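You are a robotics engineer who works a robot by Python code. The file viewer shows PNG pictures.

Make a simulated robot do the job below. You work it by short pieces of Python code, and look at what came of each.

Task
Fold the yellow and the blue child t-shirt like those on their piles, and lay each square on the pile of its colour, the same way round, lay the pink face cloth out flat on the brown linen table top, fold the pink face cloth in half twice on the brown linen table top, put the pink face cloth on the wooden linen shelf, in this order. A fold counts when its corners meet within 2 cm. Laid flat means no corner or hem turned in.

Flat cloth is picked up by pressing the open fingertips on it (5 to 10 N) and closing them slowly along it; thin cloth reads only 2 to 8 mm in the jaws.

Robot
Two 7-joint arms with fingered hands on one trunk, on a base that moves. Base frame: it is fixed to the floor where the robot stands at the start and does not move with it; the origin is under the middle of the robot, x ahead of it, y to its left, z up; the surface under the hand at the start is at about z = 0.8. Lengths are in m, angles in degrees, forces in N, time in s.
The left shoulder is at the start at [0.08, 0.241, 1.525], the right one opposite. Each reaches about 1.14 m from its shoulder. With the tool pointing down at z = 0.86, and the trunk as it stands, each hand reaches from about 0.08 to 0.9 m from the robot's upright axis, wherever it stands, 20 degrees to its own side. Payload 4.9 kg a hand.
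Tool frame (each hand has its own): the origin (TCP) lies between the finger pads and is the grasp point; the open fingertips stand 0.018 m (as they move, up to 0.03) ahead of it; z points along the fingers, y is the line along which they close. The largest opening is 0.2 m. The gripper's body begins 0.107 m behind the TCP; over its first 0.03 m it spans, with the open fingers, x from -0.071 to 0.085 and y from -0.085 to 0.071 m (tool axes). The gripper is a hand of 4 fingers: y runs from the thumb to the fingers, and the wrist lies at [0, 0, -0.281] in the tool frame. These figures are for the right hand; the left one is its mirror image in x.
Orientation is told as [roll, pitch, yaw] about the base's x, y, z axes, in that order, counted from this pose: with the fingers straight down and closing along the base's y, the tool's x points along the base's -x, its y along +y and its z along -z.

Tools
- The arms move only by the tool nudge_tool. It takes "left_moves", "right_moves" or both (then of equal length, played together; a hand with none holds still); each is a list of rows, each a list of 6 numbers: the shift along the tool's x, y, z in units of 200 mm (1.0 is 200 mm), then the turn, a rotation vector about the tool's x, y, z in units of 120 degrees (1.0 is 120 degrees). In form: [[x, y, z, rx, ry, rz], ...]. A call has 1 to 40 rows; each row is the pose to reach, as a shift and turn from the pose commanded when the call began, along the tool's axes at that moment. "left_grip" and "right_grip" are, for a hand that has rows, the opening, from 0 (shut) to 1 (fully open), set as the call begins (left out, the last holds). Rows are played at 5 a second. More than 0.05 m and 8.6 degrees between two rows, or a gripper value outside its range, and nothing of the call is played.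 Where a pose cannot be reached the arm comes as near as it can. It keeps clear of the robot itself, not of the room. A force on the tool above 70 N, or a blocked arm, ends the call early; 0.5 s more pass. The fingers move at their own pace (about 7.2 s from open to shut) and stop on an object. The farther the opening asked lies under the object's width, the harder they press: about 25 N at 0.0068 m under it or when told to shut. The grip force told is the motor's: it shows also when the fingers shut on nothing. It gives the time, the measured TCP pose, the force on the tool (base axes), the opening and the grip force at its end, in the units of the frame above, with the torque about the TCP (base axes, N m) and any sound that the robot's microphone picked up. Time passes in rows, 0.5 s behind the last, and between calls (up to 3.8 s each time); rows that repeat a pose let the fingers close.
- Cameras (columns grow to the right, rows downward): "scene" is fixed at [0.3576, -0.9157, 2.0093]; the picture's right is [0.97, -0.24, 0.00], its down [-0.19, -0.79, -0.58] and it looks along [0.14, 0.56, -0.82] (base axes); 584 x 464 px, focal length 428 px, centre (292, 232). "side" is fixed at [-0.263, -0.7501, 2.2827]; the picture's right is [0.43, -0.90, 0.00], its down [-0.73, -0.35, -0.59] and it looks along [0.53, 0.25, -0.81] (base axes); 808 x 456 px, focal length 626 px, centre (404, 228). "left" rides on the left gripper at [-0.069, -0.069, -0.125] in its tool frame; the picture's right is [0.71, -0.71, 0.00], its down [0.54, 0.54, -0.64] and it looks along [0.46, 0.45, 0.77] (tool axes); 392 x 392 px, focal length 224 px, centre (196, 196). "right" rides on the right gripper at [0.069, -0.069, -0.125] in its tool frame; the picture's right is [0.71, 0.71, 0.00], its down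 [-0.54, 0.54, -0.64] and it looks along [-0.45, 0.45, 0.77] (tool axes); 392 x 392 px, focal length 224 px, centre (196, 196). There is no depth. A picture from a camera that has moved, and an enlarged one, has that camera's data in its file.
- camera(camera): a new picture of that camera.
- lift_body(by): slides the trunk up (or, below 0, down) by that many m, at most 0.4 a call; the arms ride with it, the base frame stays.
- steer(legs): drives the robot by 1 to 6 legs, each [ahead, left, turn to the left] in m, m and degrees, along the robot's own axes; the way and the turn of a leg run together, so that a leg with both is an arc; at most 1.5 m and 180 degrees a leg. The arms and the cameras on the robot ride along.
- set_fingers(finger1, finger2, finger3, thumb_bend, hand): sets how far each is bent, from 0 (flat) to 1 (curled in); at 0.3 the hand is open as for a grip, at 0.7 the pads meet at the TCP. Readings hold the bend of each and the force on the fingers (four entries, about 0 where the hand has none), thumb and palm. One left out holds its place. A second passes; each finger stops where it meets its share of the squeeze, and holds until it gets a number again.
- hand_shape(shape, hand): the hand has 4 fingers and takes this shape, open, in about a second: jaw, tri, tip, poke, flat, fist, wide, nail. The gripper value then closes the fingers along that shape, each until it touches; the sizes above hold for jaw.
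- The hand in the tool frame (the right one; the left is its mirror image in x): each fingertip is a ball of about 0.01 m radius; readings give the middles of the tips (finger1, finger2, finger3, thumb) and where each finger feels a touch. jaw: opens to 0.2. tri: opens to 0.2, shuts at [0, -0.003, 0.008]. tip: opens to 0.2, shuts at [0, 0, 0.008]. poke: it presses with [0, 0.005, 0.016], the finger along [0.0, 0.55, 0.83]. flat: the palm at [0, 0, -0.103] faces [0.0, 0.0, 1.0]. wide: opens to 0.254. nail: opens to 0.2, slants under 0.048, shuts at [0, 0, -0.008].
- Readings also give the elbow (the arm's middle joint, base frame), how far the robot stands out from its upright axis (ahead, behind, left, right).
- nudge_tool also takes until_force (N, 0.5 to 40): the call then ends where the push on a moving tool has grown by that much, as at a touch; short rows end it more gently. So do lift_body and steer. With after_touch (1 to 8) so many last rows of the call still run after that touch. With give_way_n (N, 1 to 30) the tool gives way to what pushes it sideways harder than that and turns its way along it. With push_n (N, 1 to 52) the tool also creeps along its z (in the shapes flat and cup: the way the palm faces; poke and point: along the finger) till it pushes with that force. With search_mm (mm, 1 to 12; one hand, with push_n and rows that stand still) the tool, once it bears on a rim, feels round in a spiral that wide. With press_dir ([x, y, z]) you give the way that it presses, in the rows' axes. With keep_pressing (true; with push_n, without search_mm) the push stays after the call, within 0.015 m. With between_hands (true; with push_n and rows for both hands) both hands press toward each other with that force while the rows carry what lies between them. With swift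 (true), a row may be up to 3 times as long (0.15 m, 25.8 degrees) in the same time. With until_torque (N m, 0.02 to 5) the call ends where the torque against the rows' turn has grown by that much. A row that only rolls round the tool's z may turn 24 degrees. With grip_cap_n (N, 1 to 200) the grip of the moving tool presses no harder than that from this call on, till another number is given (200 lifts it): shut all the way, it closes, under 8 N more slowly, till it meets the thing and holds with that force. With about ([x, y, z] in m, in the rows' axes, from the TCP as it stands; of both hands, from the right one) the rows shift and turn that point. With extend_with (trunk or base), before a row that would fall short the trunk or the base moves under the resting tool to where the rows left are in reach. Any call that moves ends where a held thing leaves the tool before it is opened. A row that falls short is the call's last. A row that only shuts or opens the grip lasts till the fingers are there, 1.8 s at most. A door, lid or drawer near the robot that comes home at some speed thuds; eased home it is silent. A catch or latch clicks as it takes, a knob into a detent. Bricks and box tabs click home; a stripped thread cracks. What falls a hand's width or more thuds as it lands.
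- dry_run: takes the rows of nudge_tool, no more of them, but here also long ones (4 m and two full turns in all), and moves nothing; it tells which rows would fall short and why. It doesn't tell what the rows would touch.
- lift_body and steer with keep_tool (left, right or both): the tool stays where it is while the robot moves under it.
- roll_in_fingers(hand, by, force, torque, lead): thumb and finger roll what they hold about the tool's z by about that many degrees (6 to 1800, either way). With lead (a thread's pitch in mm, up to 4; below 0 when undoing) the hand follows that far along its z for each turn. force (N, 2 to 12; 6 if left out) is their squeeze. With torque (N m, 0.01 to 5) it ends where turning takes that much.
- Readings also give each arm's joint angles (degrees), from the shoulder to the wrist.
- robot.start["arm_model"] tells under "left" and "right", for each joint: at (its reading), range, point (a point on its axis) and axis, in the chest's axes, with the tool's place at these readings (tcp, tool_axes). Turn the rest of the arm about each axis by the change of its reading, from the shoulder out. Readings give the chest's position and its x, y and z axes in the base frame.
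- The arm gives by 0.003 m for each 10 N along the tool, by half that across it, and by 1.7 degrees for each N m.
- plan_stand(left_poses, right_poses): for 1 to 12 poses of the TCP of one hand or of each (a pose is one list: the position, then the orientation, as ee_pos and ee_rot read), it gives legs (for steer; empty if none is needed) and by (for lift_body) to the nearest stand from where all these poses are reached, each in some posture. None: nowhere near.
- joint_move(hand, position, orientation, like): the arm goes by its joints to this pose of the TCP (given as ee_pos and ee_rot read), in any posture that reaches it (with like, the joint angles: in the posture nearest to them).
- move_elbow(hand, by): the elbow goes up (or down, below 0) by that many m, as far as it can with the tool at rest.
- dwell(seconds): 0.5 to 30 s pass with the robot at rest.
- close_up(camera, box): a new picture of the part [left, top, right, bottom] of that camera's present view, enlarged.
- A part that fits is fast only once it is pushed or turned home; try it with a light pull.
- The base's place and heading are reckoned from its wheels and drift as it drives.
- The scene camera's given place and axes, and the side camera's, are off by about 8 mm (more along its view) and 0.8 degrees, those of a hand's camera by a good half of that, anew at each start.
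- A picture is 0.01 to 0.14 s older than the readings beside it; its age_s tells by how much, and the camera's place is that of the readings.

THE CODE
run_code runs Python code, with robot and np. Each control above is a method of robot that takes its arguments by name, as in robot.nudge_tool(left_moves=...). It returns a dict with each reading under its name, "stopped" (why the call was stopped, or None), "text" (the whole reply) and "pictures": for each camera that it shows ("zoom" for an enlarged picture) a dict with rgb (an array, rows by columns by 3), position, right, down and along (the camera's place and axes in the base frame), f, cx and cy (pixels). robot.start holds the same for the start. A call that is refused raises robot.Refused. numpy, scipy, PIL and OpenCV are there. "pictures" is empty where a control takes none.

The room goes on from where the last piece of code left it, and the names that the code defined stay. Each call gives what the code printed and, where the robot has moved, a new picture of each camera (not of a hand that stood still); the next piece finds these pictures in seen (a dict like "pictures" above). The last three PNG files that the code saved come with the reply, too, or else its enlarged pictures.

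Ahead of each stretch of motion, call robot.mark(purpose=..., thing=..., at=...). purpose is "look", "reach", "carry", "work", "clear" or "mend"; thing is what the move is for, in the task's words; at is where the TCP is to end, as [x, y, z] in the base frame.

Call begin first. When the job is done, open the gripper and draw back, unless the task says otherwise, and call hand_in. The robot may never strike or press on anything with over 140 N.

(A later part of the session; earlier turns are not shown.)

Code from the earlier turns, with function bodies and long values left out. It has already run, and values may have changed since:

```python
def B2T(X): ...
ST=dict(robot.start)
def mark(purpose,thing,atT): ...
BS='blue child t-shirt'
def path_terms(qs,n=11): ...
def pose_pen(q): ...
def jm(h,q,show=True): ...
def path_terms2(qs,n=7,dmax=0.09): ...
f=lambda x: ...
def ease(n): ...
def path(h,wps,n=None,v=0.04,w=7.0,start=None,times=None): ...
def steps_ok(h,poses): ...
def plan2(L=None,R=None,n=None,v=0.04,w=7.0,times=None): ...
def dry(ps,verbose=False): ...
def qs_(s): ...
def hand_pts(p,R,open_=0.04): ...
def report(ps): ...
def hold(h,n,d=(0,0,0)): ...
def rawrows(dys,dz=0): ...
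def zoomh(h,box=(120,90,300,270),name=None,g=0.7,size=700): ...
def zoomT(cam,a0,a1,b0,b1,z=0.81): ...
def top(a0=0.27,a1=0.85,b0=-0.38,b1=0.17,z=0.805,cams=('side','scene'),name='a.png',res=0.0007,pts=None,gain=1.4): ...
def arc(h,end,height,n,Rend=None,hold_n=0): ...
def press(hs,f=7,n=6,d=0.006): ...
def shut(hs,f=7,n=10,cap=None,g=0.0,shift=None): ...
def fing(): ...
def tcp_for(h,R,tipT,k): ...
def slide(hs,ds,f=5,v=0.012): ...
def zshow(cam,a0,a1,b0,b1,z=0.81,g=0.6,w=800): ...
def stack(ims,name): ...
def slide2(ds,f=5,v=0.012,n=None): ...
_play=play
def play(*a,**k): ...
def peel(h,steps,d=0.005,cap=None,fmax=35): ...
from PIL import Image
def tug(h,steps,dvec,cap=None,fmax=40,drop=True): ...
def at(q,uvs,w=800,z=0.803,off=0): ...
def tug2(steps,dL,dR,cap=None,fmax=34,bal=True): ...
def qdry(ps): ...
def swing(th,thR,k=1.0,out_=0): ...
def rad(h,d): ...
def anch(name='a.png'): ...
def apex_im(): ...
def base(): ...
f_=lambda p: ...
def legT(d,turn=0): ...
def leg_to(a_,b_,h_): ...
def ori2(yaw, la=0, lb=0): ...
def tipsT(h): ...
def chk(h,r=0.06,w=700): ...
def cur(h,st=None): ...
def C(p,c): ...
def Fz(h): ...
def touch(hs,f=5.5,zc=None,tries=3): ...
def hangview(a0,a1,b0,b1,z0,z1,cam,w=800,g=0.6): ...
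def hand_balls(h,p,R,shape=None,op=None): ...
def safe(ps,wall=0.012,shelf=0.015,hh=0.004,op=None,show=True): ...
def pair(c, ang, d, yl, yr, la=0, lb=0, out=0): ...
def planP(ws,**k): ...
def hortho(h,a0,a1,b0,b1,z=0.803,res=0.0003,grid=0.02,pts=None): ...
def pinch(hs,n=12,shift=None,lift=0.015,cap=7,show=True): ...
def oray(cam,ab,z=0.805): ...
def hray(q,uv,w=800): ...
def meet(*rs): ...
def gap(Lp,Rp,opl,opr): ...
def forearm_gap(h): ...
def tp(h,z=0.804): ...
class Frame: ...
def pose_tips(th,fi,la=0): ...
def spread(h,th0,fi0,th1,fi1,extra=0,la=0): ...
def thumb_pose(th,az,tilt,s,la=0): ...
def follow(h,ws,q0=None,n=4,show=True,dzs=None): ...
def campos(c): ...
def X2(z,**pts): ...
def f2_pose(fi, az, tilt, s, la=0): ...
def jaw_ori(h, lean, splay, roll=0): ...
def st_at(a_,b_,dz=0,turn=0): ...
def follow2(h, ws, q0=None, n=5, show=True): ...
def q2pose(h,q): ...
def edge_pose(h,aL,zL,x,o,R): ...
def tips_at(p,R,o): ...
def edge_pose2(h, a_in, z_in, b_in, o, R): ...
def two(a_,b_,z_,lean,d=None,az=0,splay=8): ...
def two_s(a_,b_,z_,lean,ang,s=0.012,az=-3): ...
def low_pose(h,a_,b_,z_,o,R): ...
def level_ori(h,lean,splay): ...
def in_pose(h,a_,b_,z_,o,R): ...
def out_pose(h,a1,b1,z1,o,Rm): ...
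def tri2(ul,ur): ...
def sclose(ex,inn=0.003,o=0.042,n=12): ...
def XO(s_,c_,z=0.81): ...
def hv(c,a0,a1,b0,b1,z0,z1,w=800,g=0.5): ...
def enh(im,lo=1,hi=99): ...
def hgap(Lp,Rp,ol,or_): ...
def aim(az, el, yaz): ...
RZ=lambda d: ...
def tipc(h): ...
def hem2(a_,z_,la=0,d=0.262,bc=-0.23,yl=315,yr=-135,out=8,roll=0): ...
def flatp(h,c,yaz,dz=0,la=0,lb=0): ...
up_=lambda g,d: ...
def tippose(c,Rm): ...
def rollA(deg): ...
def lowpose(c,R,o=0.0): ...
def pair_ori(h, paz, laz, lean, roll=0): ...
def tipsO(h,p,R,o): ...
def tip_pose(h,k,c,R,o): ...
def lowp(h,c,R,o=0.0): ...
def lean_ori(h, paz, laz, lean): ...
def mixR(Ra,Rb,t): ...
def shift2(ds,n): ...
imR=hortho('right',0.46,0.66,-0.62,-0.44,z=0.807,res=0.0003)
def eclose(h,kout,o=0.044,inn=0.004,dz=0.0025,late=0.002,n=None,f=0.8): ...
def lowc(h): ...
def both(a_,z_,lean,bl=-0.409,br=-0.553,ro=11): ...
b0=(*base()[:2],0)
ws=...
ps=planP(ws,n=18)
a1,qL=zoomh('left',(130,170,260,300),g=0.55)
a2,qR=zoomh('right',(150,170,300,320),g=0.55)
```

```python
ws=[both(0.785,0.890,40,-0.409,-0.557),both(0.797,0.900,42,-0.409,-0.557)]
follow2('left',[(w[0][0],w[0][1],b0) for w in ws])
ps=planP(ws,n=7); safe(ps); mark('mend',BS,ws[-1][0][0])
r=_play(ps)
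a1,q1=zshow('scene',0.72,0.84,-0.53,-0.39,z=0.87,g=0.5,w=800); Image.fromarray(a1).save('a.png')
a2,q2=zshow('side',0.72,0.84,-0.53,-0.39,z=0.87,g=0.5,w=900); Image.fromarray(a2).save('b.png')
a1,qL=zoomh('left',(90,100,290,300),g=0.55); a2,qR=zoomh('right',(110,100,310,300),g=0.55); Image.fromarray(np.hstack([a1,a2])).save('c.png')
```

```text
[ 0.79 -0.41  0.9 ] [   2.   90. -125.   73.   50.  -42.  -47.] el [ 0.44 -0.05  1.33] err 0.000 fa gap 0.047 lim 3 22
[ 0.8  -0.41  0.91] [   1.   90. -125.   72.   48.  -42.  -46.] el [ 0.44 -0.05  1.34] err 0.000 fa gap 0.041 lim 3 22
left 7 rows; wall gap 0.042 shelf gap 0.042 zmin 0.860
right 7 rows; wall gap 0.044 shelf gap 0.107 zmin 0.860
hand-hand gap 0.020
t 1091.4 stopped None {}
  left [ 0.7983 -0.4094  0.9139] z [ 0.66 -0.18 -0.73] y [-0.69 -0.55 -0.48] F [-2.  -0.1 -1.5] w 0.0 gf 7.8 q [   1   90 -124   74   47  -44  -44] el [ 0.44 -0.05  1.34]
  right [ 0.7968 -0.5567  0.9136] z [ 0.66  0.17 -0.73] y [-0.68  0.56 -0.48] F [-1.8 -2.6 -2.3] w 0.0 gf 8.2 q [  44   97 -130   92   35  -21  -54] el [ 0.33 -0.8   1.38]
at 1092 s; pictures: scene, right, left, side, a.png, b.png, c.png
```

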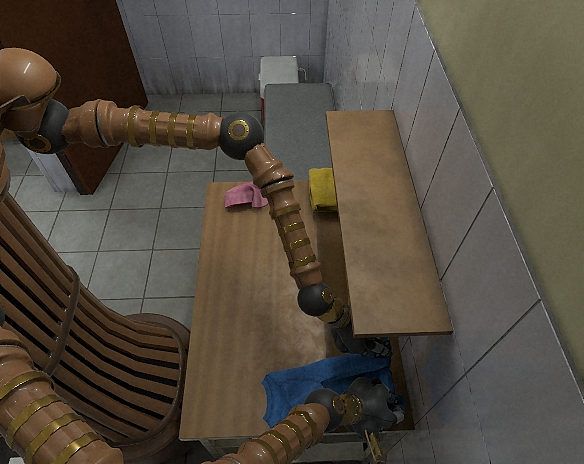

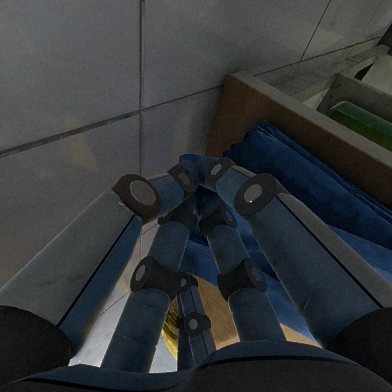

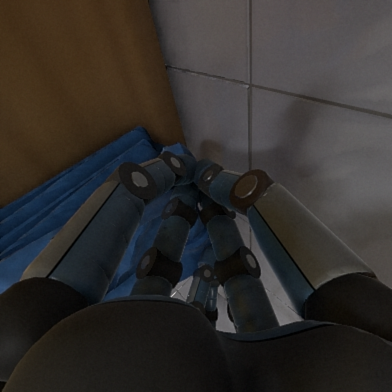

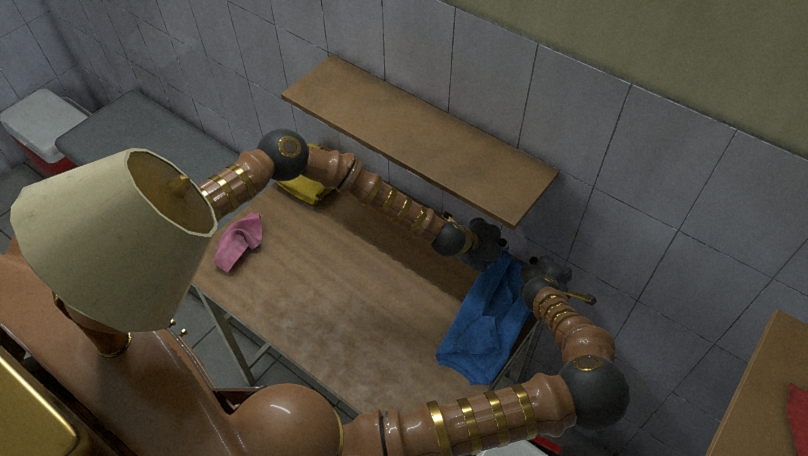

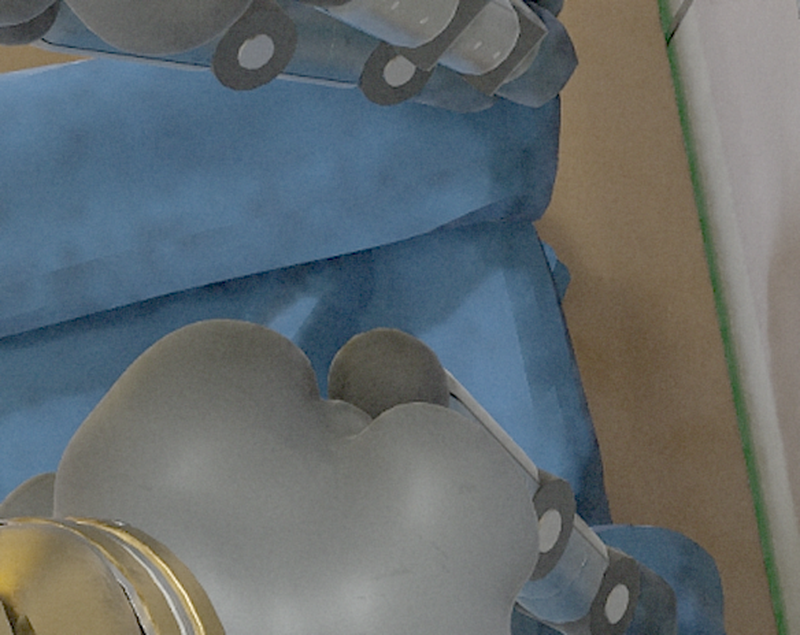

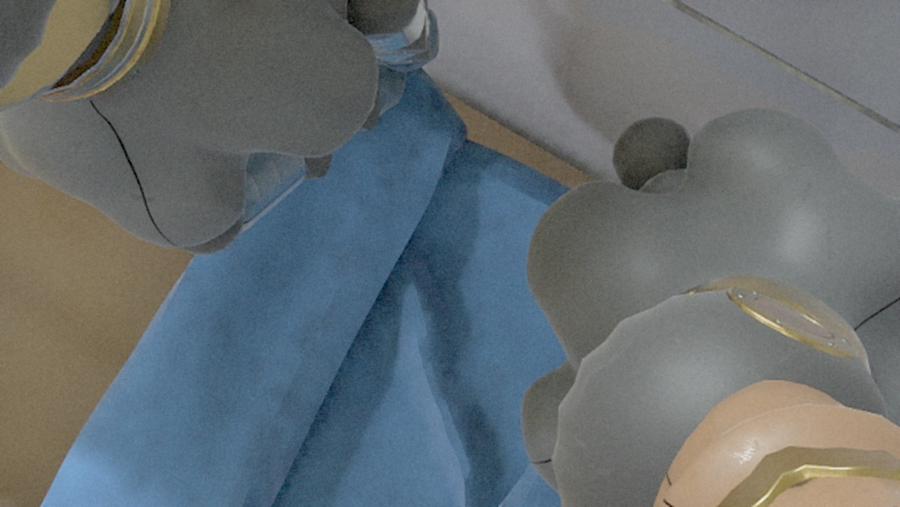

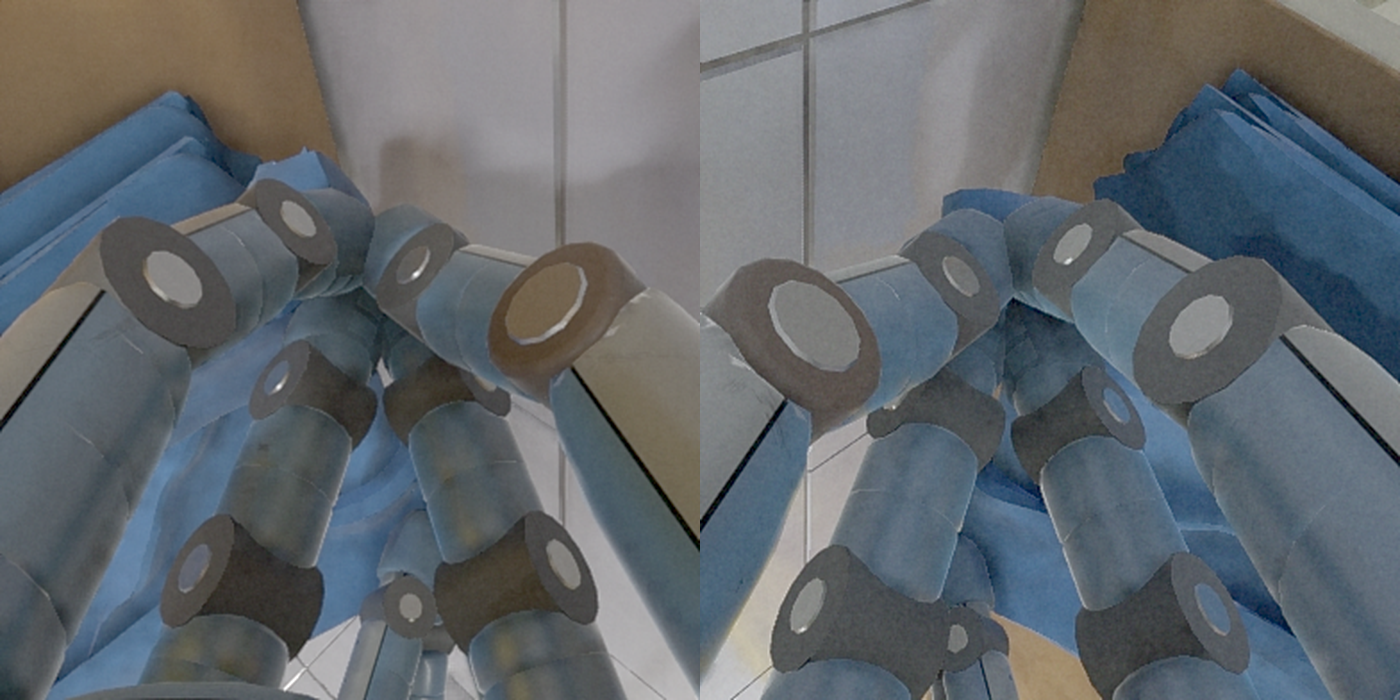

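```python
ws=[both(0.800,0.879,41,-0.409,-0.557),both(0.788,0.866,39,-0.409,-0.557),both(0.776,0.853,37,-0.410,-0.556)]
ps=planP(ws,n=10); safe(ps); mark('carry',BS,ws[-1][0][0])
r=_play(ps)
top(0.36,0.87,-0.62,-0.34,z=0.84,res=0.0006)
a1,q1=zshow('scene',0.72,0.84,-0.53,-0.39,z=0.85,g=0.5,w=800); Image.fromarray(a1).save('b.png')
a2,q2=zshow('side',0.72,0.84,-0.53,-0.39,z=0.85,g=0.5,w=900); Image.fromarray(a2).save('c.png')
print(lowc('left'),lowc('right'))
```

```text
left 10 rows; wall gap 0.038 shelf gap 0.042 zmin 0.843
right 10 rows; wall gap 0.040 shelf gap 0.107 zmin 0.843
hand-hand gap 0.022
t 1094.0 stopped None {}
  left [ 0.7801 -0.4091  0.8683] z [ 0.6  -0.17 -0.78] y [-0.71 -0.55 -0.43] F [ 0.5 -0.5  3.8] w 0.0 gf 7.8 q [   0   87 -124   71   51  -42  -47] el [ 0.44 -0.06  1.31]
  right [ 0.7778 -0.5559  0.8686] z [ 0.59  0.18 -0.79] y [-0.72  0.55 -0.42] F [0.4 1.1 4.2] w 0.0 gf 7.6 q [  41   97 -136   89   40  -17  -54] el [ 0.35 -0.78  1.38]
[ 0.78192123 -0.40958579  0.8551976 ] [ 0.78074249 -0.55411669  0.85503486]
at 1094 s; pictures: scene, right, left, side, a.png, b.png, c.png
```

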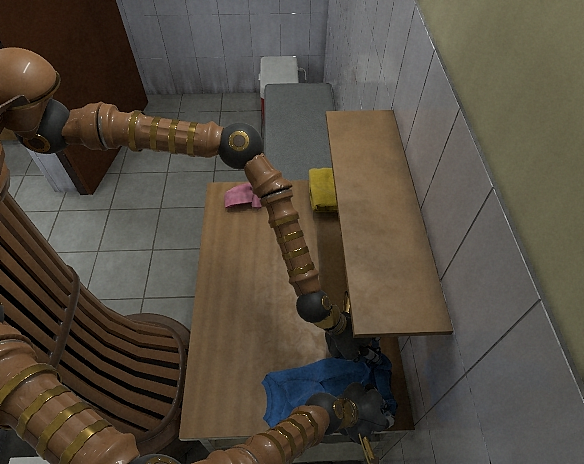

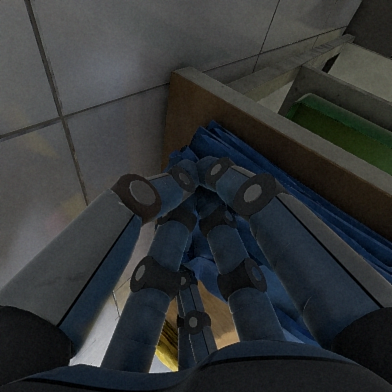

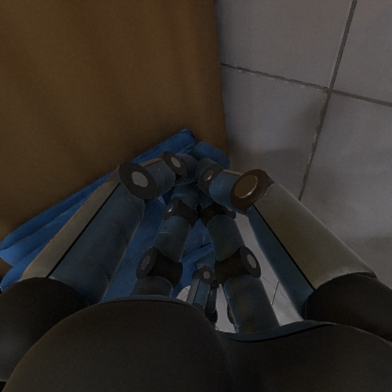

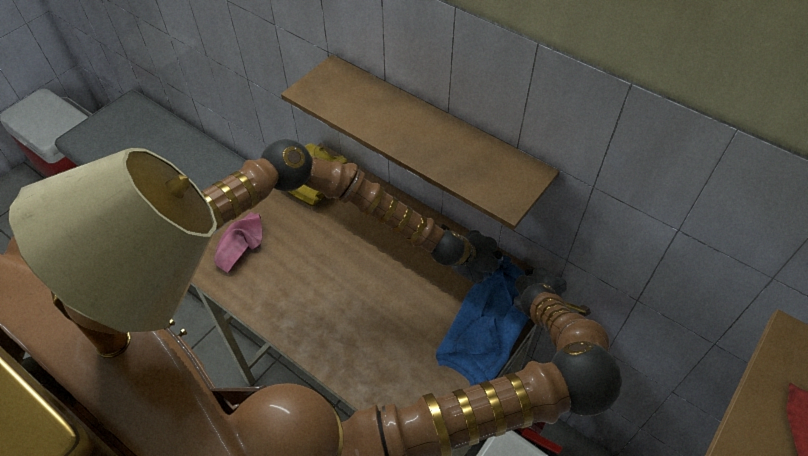

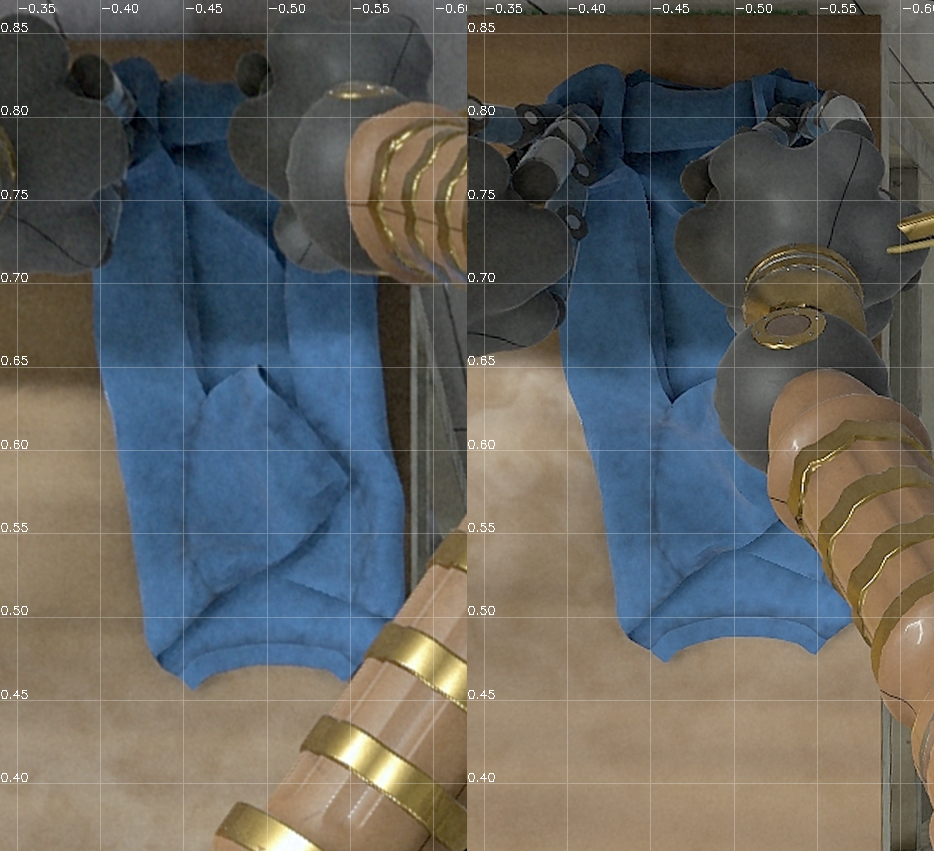

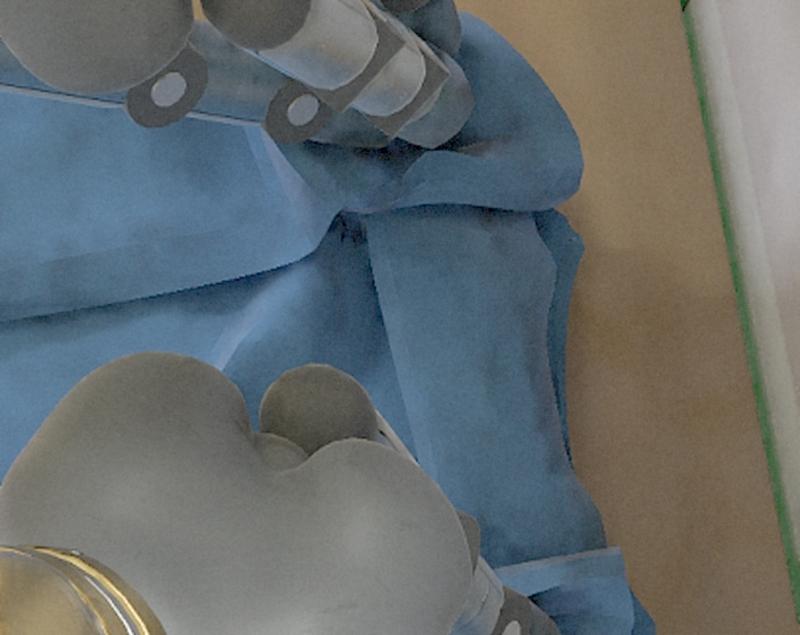

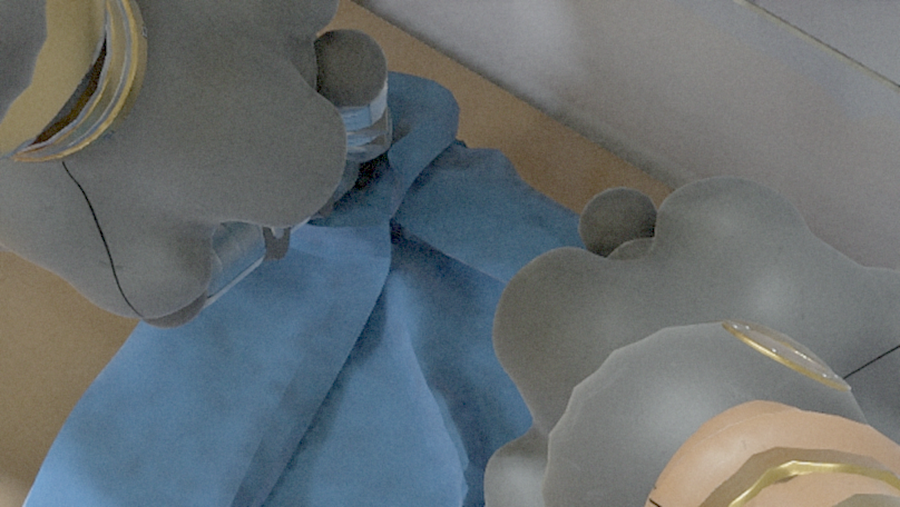

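```python
pl,Rl=cur('left')
mark('clear',BS,pl+np.array([0,0,0.03]))
ps={'left':[(pl+np.array([0.006,0.002,0.008])*min(1,(k+1)/5),Rl) for k in range(6)]}
r=_play(ps,lg=0.034/0.2,show=False)
LP=pair_ori('left',-90,165,24,0)
Rlv=jaw_ori('left',24,10,9.5)
PP=lowp('left',(0.505,-0.488,0.8135),Rlv,0.042); print(tipsO('left',*PP,0.042).round(4))
pl,Rl=cur('left')
ps=plan2(L=[(pl+[-0.012,0.004,0.024],Rl),(np.array([0.66,-0.385,0.905]),mixR(Rl,Rlv,0.45)),(np.array([0.55,-0.43,0.878]),mixR(Rl,Rlv,0.9)),up_(PP,0.022)],v=0.03)
safe(ps,op=0.042)
print([round(hgap(w,cur('right'),0.042,0),3) for w in ps['left']])
follow2('left',[(PP[0],PP[1],b0)])
print(ST['right_elbow'],B2T(np.array(ST['right_elbow'])),cur('right')[0]-0.281*cur('right')[1][:,2], PP[0]-0.281*PP[1][:,2])
```

```text
[[ 0.5098 -0.4667  0.8115]
 [ 0.5002 -0.5093  0.8155]
 [ 0.5392 -0.5164  0.8342]
 [ 0.5488 -0.4738  0.8303]]
left 14 rows; wall gap 0.049 shelf gap 0.049 zmin 0.824
hand-hand gap 0.027
[np.float64(0.027), np.float64(0.032), np.float64(0.039), np.float64(0.049), np.float64(0.057), np.float64(0.069), np.float64(0.069), np.float64(0.066), np.float64(0.066), np.float64(0.068), np.float64(0.071), np.float64(0.073), np.float64(0.076), np.float64(0.08)]
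[ 0.52 -0.49  0.83] [  -3.   85. -122.   94.   52.  -57.  -30.] el [ 0.43 -0.09  1.3 ] err 0.000 fa gap 0.207 lim 3 25
[0.178, -0.835, 1.382] [ 0.34635509 -0.78035066  1.382     ] [ 0.61102666 -0.60553225  1.0895606 ] [ 0.40873395 -0.44137861  1.08287111]
at 1096 s; pictures: scene, left, side
```

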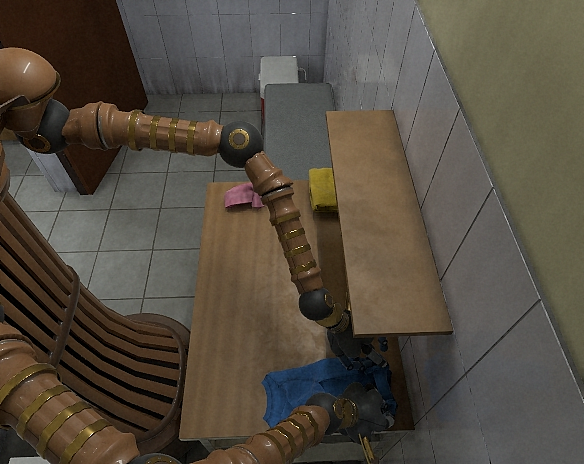

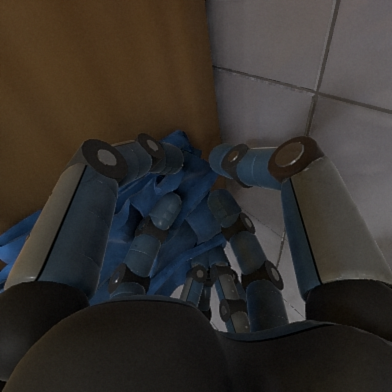

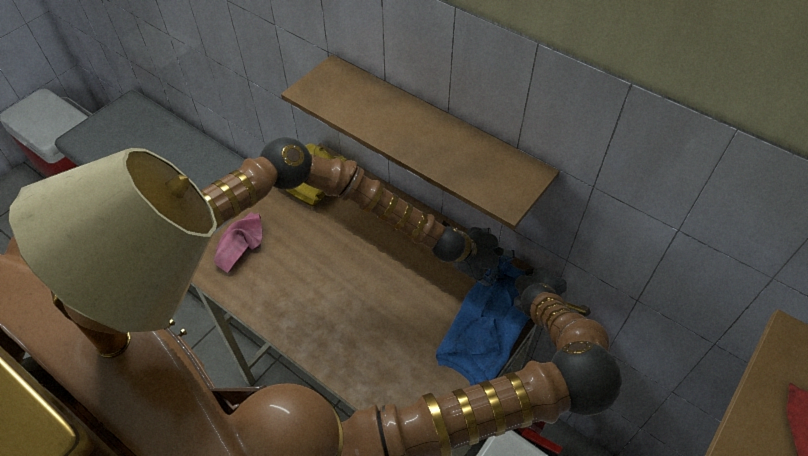

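```python
Rlv=pair_ori('left',-98,172,22,0)
PP=lowp('left',(0.507,-0.490,0.8125),Rlv,0.042)
pl,Rl=cur('left')
ps=plan2(L=[(pl+[-0.012,0.004,0.024],Rl),(np.array([0.66,-0.385,0.905]),mixR(Rl,Rlv,0.3)),(np.array([0.55,-0.44,0.878]),mixR(Rl,Rlv,0.85)),up_(PP,0.016)],v=0.03)
safe(ps,op=0.042); mark('reach',BS,PP[0])
r=_play(ps,lg=0.042/0.2)
top(0.40,0.87,-0.62,-0.34,z=0.84,res=0.0006)
imL=hortho('left',0.44,0.64,-0.60,-0.38,z=0.804,res=0.0003); Image.fromarray(imL).save('b.png')
a1,q1=zshow('scene',0.70,0.84,-0.53,-0.37,z=0.85,g=0.5,w=800); Image.fromarray(a1).save('c.png')
```

```text
left 14 rows; wall gap 0.049 shelf gap 0.049 zmin 0.819
hand-hand gap 0.027
t 1099.0 stopped None {}
  left [ 0.5245 -0.4918  0.8437] z [ 0.37 -0.05 -0.93] y [-0.75 -0.61 -0.27] F [-0.1 -0.7  0. ] w 0.0406 gf 0.1 q [  -9   87 -120   89   62  -63  -31] el [ 0.43 -0.13  1.32]
  right [ 0.7772 -0.5566  0.8682] z [ 0.59  0.18 -0.79] y [-0.72  0.55 -0.42] F [-1.4 -1.3  3.6] w 0.0 gf 8.1 q [  41   97 -136   89   40  -17  -54] el [ 0.35 -0.78  1.38]
at 1099 s; pictures: scene, left, side, a.png, b.png, c.png
```

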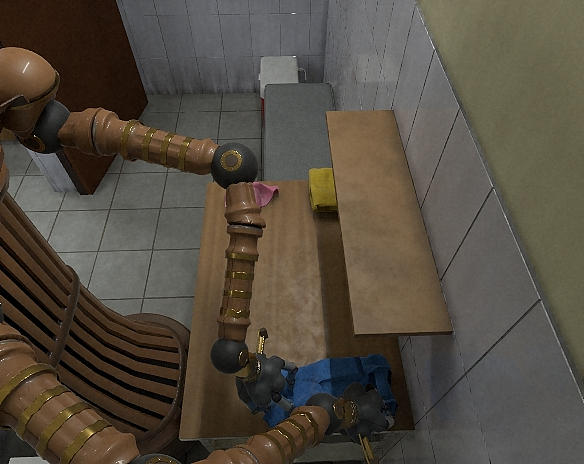

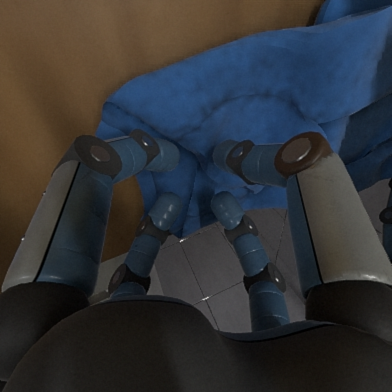

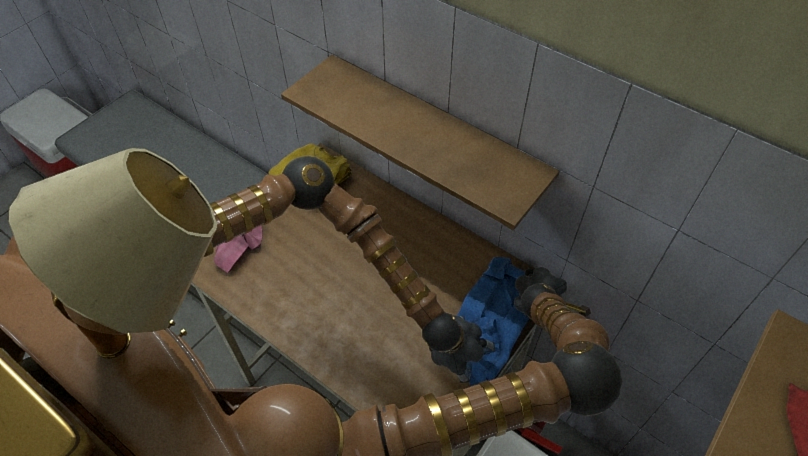

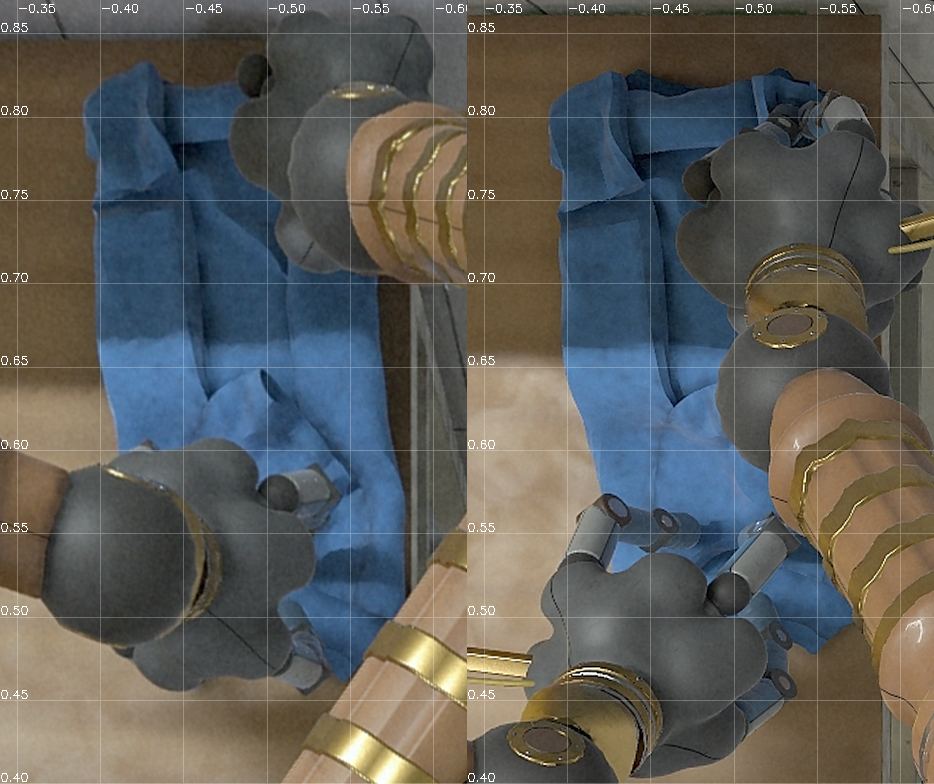

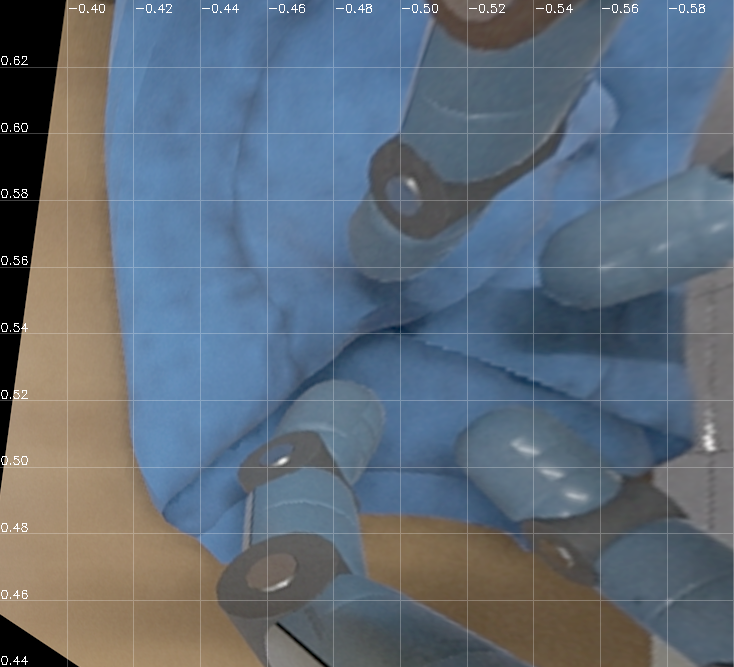

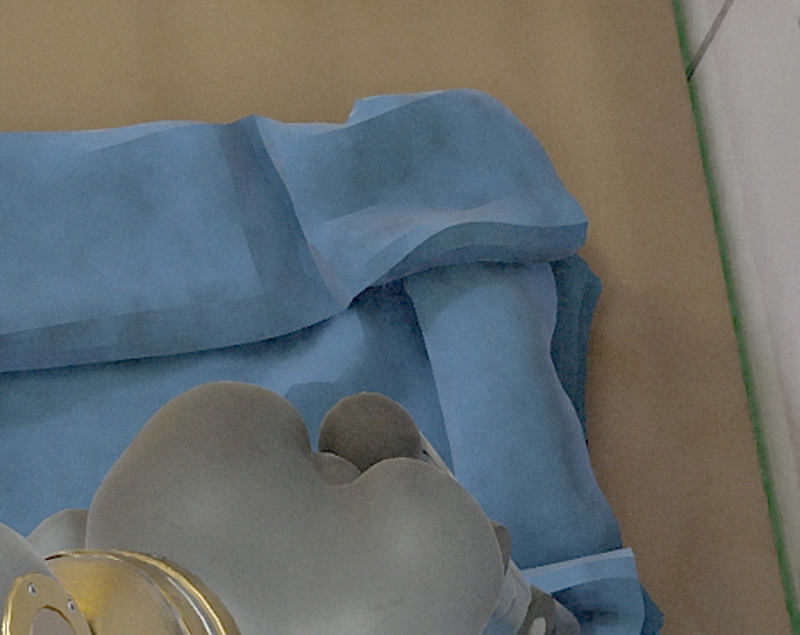

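```python
PP=lowp('left',(0.509,-0.496,0.8112),Rlv,0.042)
mark('work',BS,PP[0]+np.array([-0.026,0.01,0]))
r=_play(plan2(L=[PP],n=4),show=True)
print(tipsT('left').round(4))
p,Rm=cur('left')
r=_play({'left':path('left',[(p+np.array([-0.024,0.009,-0.0003]),Rm)],n=6)})
top(0.40,0.87,-0.62,-0.34,z=0.84,res=0.0006)
a1,q1=zshow('scene',0.70,0.84,-0.53,-0.37,z=0.85,g=0.5,w=800); Image.fromarray(a1).save('c.png')
```

```text
t 1100.1 stopped None {}
  left [ 0.5263 -0.4988  0.8273] z [ 0.36 -0.05 -0.93] y [-0.75 -0.61 -0.26] F [-0.5  0.5  2.7] w 0.0407 gf 0.1 q [ -10   85 -120   86   62  -62  -32] el [ 0.42 -0.14  1.3 ]
  right [ 0.7771 -0.5566  0.8682] z [ 0.59  0.17 -0.79] y [-0.72  0.55 -0.42] F [-1.1 -1.1  3.7] w 0.0 gf 8.3 q [  41   97 -136   89   40  -17  -54] el [ 0.35 -0.78  1.38]
[[ 0.5129 -0.475   0.8117]
 [ 0.5063 -0.5186  0.8111]
 [ 0.5458 -0.5229  0.8282]
 [ 0.553  -0.4805  0.8272]]
t 1101.7 stopped None {}
  left [ 0.5021 -0.4893  0.8267] z [ 0.37 -0.05 -0.93] y [-0.75 -0.61 -0.26] F [-0.3 -0.9 -0.2] w 0.041 gf 0.1 q [  -9   86 -121   91   60  -63  -28] el [ 0.42 -0.13  1.3 ]
  right [ 0.7771 -0.5566  0.8682] z [ 0.59  0.18 -0.79] y [-0.72  0.55 -0.42] F [-1.5 -1.1  3.3] w 0.0 gf 8.6 q [  41   97 -136   89   40  -17  -54] el [ 0.35 -0.78  1.38]
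at 1102 s; pictures: scene, left, side, a.png, c.png
```

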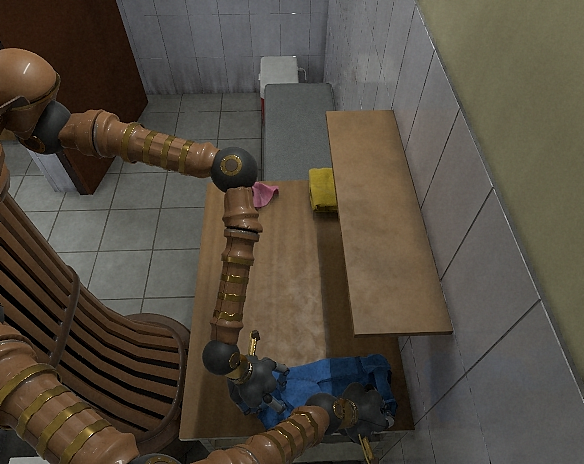

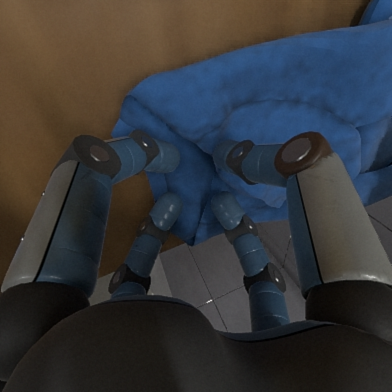

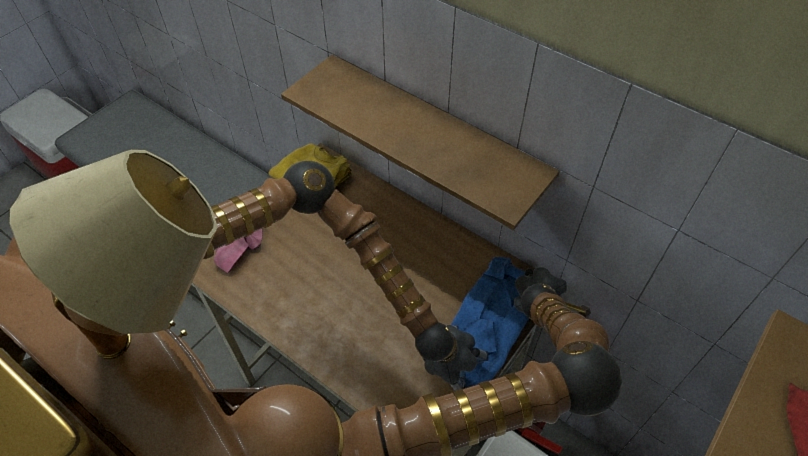

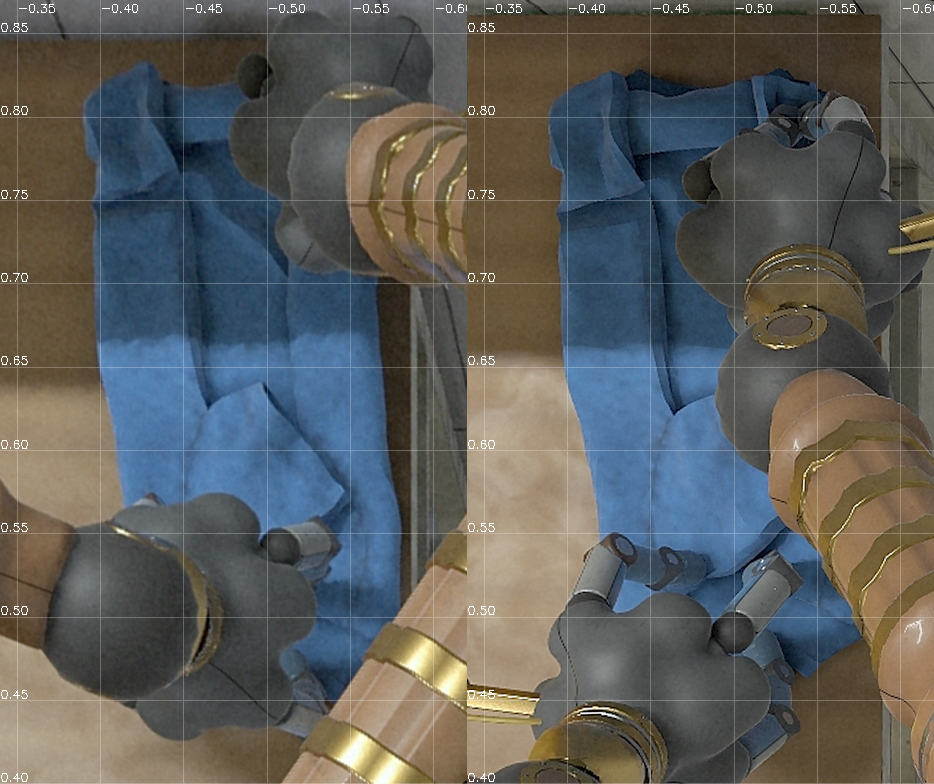

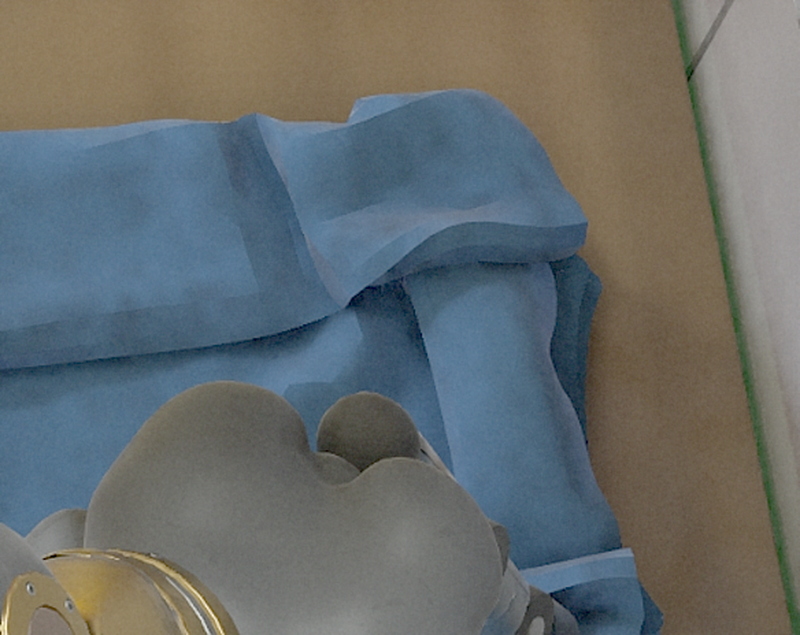

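```python
p,Rm=cur('left'); print(tipsT('left').round(4))
r=_play({'left':hold('left',2,(0,0,-0.0018))+path('left',[(p+np.array([-0.022,0.004,-0.002]),Rm)],n=6,start=(p+np.array([0,0,-0.0018]),Rm))})
print(tipsT('left').round(4))
top(0.40,0.87,-0.62,-0.34,z=0.84,res=0.0006)
a1,q1=zshow('scene',0.70,0.84,-0.53,-0.37,z=0.85,g=0.5,w=800); Image.fromarray(a1).save('c.png')
```

```text
[[ 0.4888 -0.4656  0.8111]
 [ 0.4824 -0.5088  0.8113]
 [ 0.5217 -0.5135  0.8277]
 [ 0.5288 -0.4711  0.8266]]
t 1103.8 stopped None {}
  left [ 0.481  -0.4856  0.8265] z [ 0.37 -0.05 -0.93] y [-0.75 -0.61 -0.26] F [1.2 0.3 4.3] w 0.0407 gf 0.1 q [  -9   86 -121   94   59  -64  -25] el [ 0.42 -0.13  1.31]
  right [ 0.777  -0.5565  0.8682] z [ 0.59  0.18 -0.79] y [-0.72  0.55 -0.42] F [-1.6 -1.3  3.9] w 0.0 gf 7.5 q [  41   97 -136   89   40  -17  -54] el [ 0.35 -0.78  1.38]
[[ 0.4677 -0.4619  0.8108]
 [ 0.4613 -0.5051  0.8111]
 [ 0.5005 -0.5098  0.8276]
 [ 0.5077 -0.4674  0.8264]]
at 1104 s; pictures: scene, left, side, a.png, c.png
```

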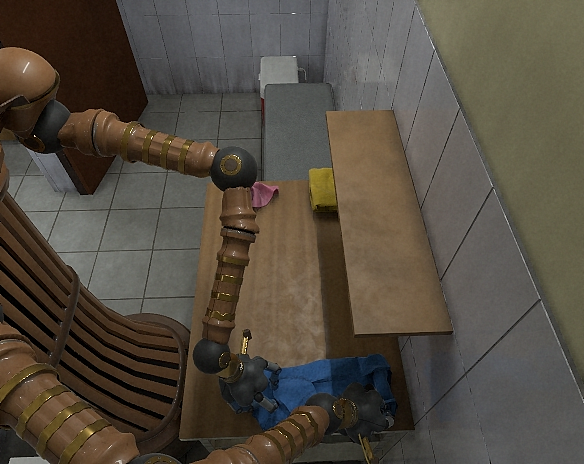

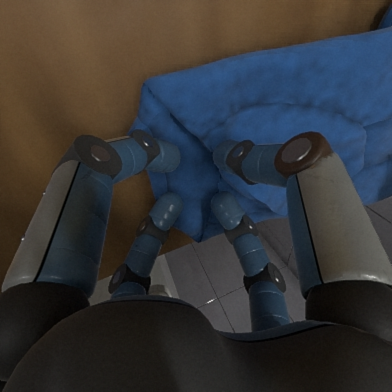

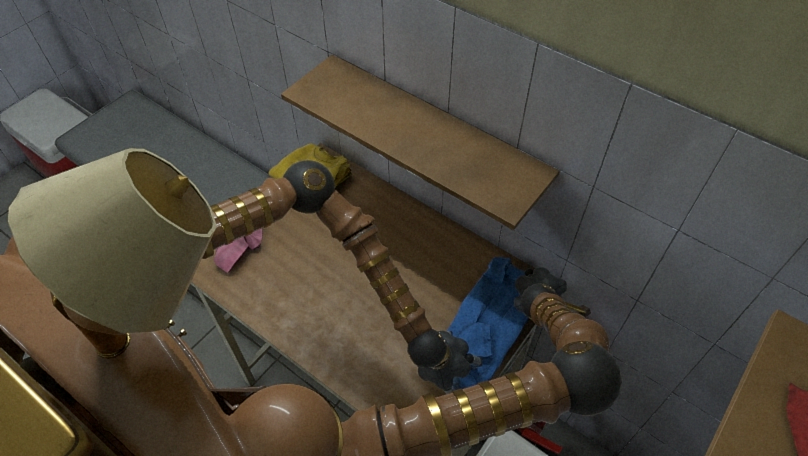

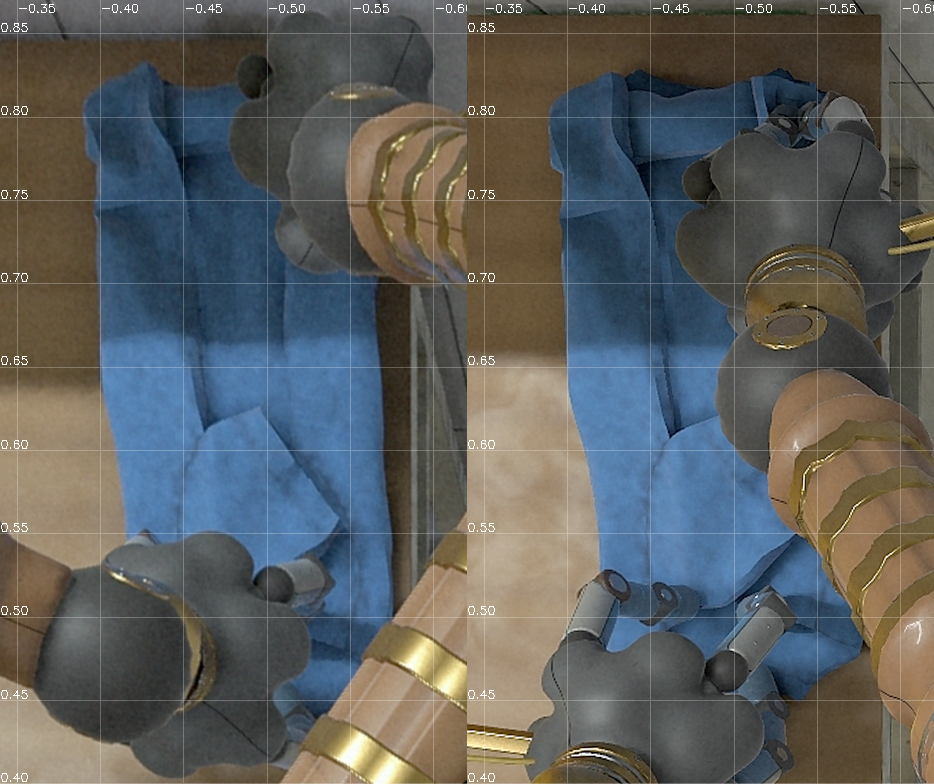

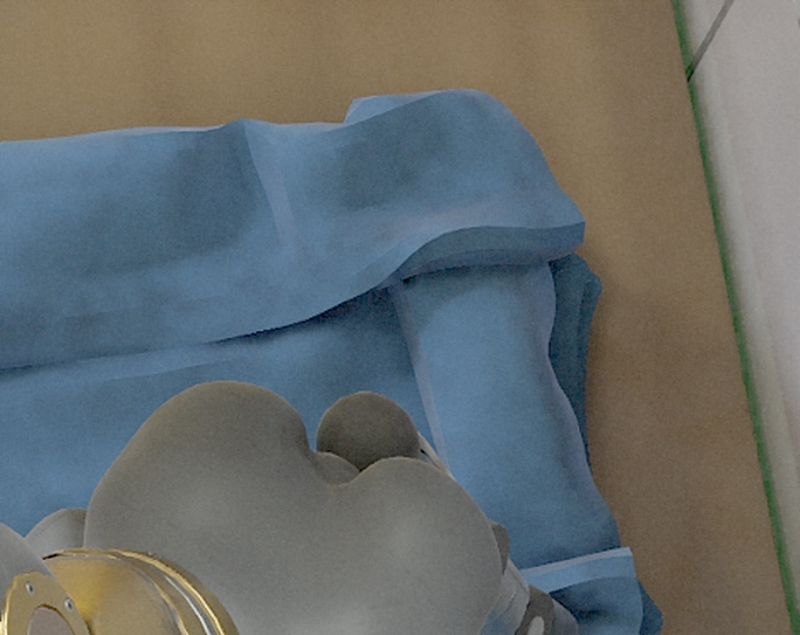

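```python
pr,Rr=cur('right'); pl,Rl=cur('left')
mark('clear',BS,pr+np.array([0,0,0.03]))
ps={'right':[(pr+np.array([0.006,-0.002,0.008])*min(1,(k+1)/5),Rr) for k in range(6)]}
r=_play(ps,rg_=0.034/0.2,show=False)
RJ=jaw_ori('right',32,10,11); LJ=jaw_ori('left',32,10,11)
GR=out_pose('right',0.487,-0.583,0.8105,0.05,RJ); GL=out_pose('left',0.476,-0.399,0.8105,0.05,LJ)
pr,Rr=cur('right')
L_=[(pl+[0,0.004,0.02],Rl),(pl+[0.002,0.04,0.04],mixR(Rl,LJ,0.5)),up_(GL,0.045),up_(GL,0.040)]
R_=[(pr+[-0.012,-0.003,0.024],Rr),(np.array([0.68,-0.565,0.905]),mixR(Rr,RJ,0.4)),(np.array([0.55,-0.56,0.885]),mixR(Rr,RJ,0.9)),up_(GR,0.040)]
ps=plan2(L=L_,R=R_,v=0.032,times=[0.18,0.45,0.8,1]); safe(ps,op=0.05)
mark('reach',BS,GR[0])
r=_play(ps,lg=0.05/0.2,rg_=0.05/0.2)
top(0.40,0.87,-0.62,-0.34,z=0.84,res=0.0006)
imL=hortho('left',0.41,0.57,-0.52,-0.37,z=0.806,res=0.0003); imR=hortho('right',0.41,0.57,-0.62,-0.47,z=0.806,res=0.0003); Image.fromarray(np.hstack([imL,imR])).save('b.png')
a1,q1=zshow('scene',0.62,0.84,-0.58,-0.38,z=0.85,g=0.5,w=900); Image.fromarray(a1).save('c.png')
```

```text
left 12 rows; wall gap 0.337 shelf gap 0.247 zmin 0.807
right 12 rows; wall gap 0.044 shelf gap 0.111 zmin 0.841
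hand-hand gap -0.006
Traceback (most recent call last):
  File "code448", line 10, in <module>
    ps=plan2(L=L_,R=R_,v=0.032,times=[0.18,0.45,0.8,1]); safe(ps,op=0.05)
                                                         ~~~~^^^^^^^^^^^^
  File "code131", line 26, in safe
    assert d>hh
           ^^^^
AssertionError
at 1105 s; pictures: scene, right, side
```

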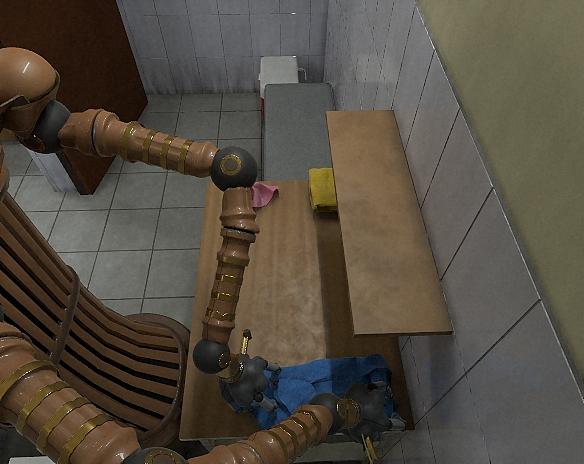

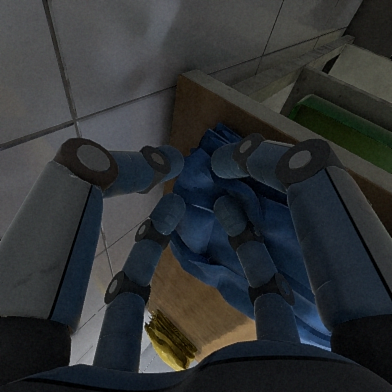

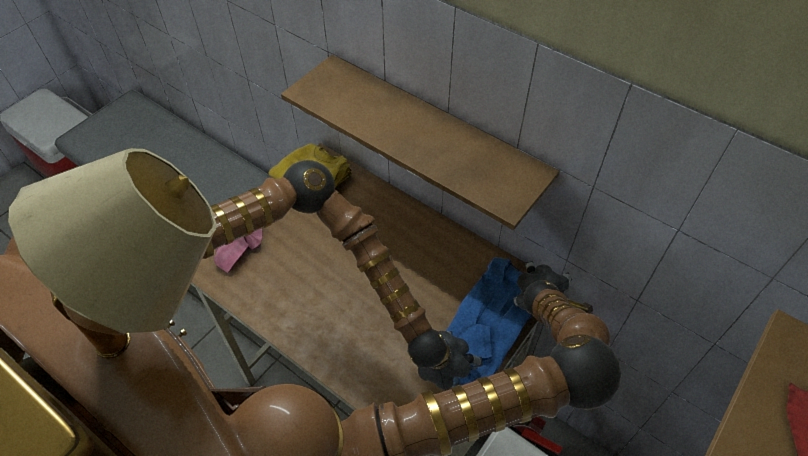

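```python
from scipy.optimize import brentq
def lev(h,lean,splay,dz=0.002,o=0.046):
    f=lambda ro:(lambda Tt:Tt[1,2]-Tt[0,2]-dz)(tipsO(h,np.zeros(3),jaw_ori(h,lean,splay,ro),o))
    return jaw_ori(h,lean,splay,brentq(f,-10,44))
for lean,sp,o in [(32,10,0.05),(32,13,0.05),(32,13,0.046),(36,14,0.048),(36,16,0.048),(40,15,0.048)]:
    GR=tip_pose('right',0,(0.487,-0.583,0.8105),lev('right',lean,sp),o); GL=tip_pose('left',0,(0.476,-0.399,0.8105),lev('left',lean,sp),o)
    print(lean,sp,o,round(hgap(GL,GR,o,o),3),tipsO('left',*GL,o)[:2].round(3).tolist())
imL=hortho('left',0.41,0.57,-0.60,-0.37,z=0.805,res=0.0003); Image.fromarray(imL).save('b.png')
top(0.40,0.62,-0.62,-0.36,z=0.806,res=0.0004)
```

```text
32 10 0.05 -0.006 [[0.476, -0.399, 0.81], [0.463, -0.447, 0.813]]
32 13 0.05 -0.007 [[0.476, -0.399, 0.81], [0.459, -0.445, 0.813]]
32 13 0.046 -0.003 [[0.476, -0.399, 0.81], [0.46, -0.443, 0.812]]
36 14 0.048 -0.001 [[0.476, -0.399, 0.81], [0.46, -0.444, 0.813]]
36 16 0.048 -0.0 [[0.476, -0.399, 0.81], [0.457, -0.443, 0.813]]
40 15 0.048 0.003 [[0.476, -0.399, 0.81], [0.46, -0.444, 0.813]]
at 1106 s; pictures: b.png, a.png
```

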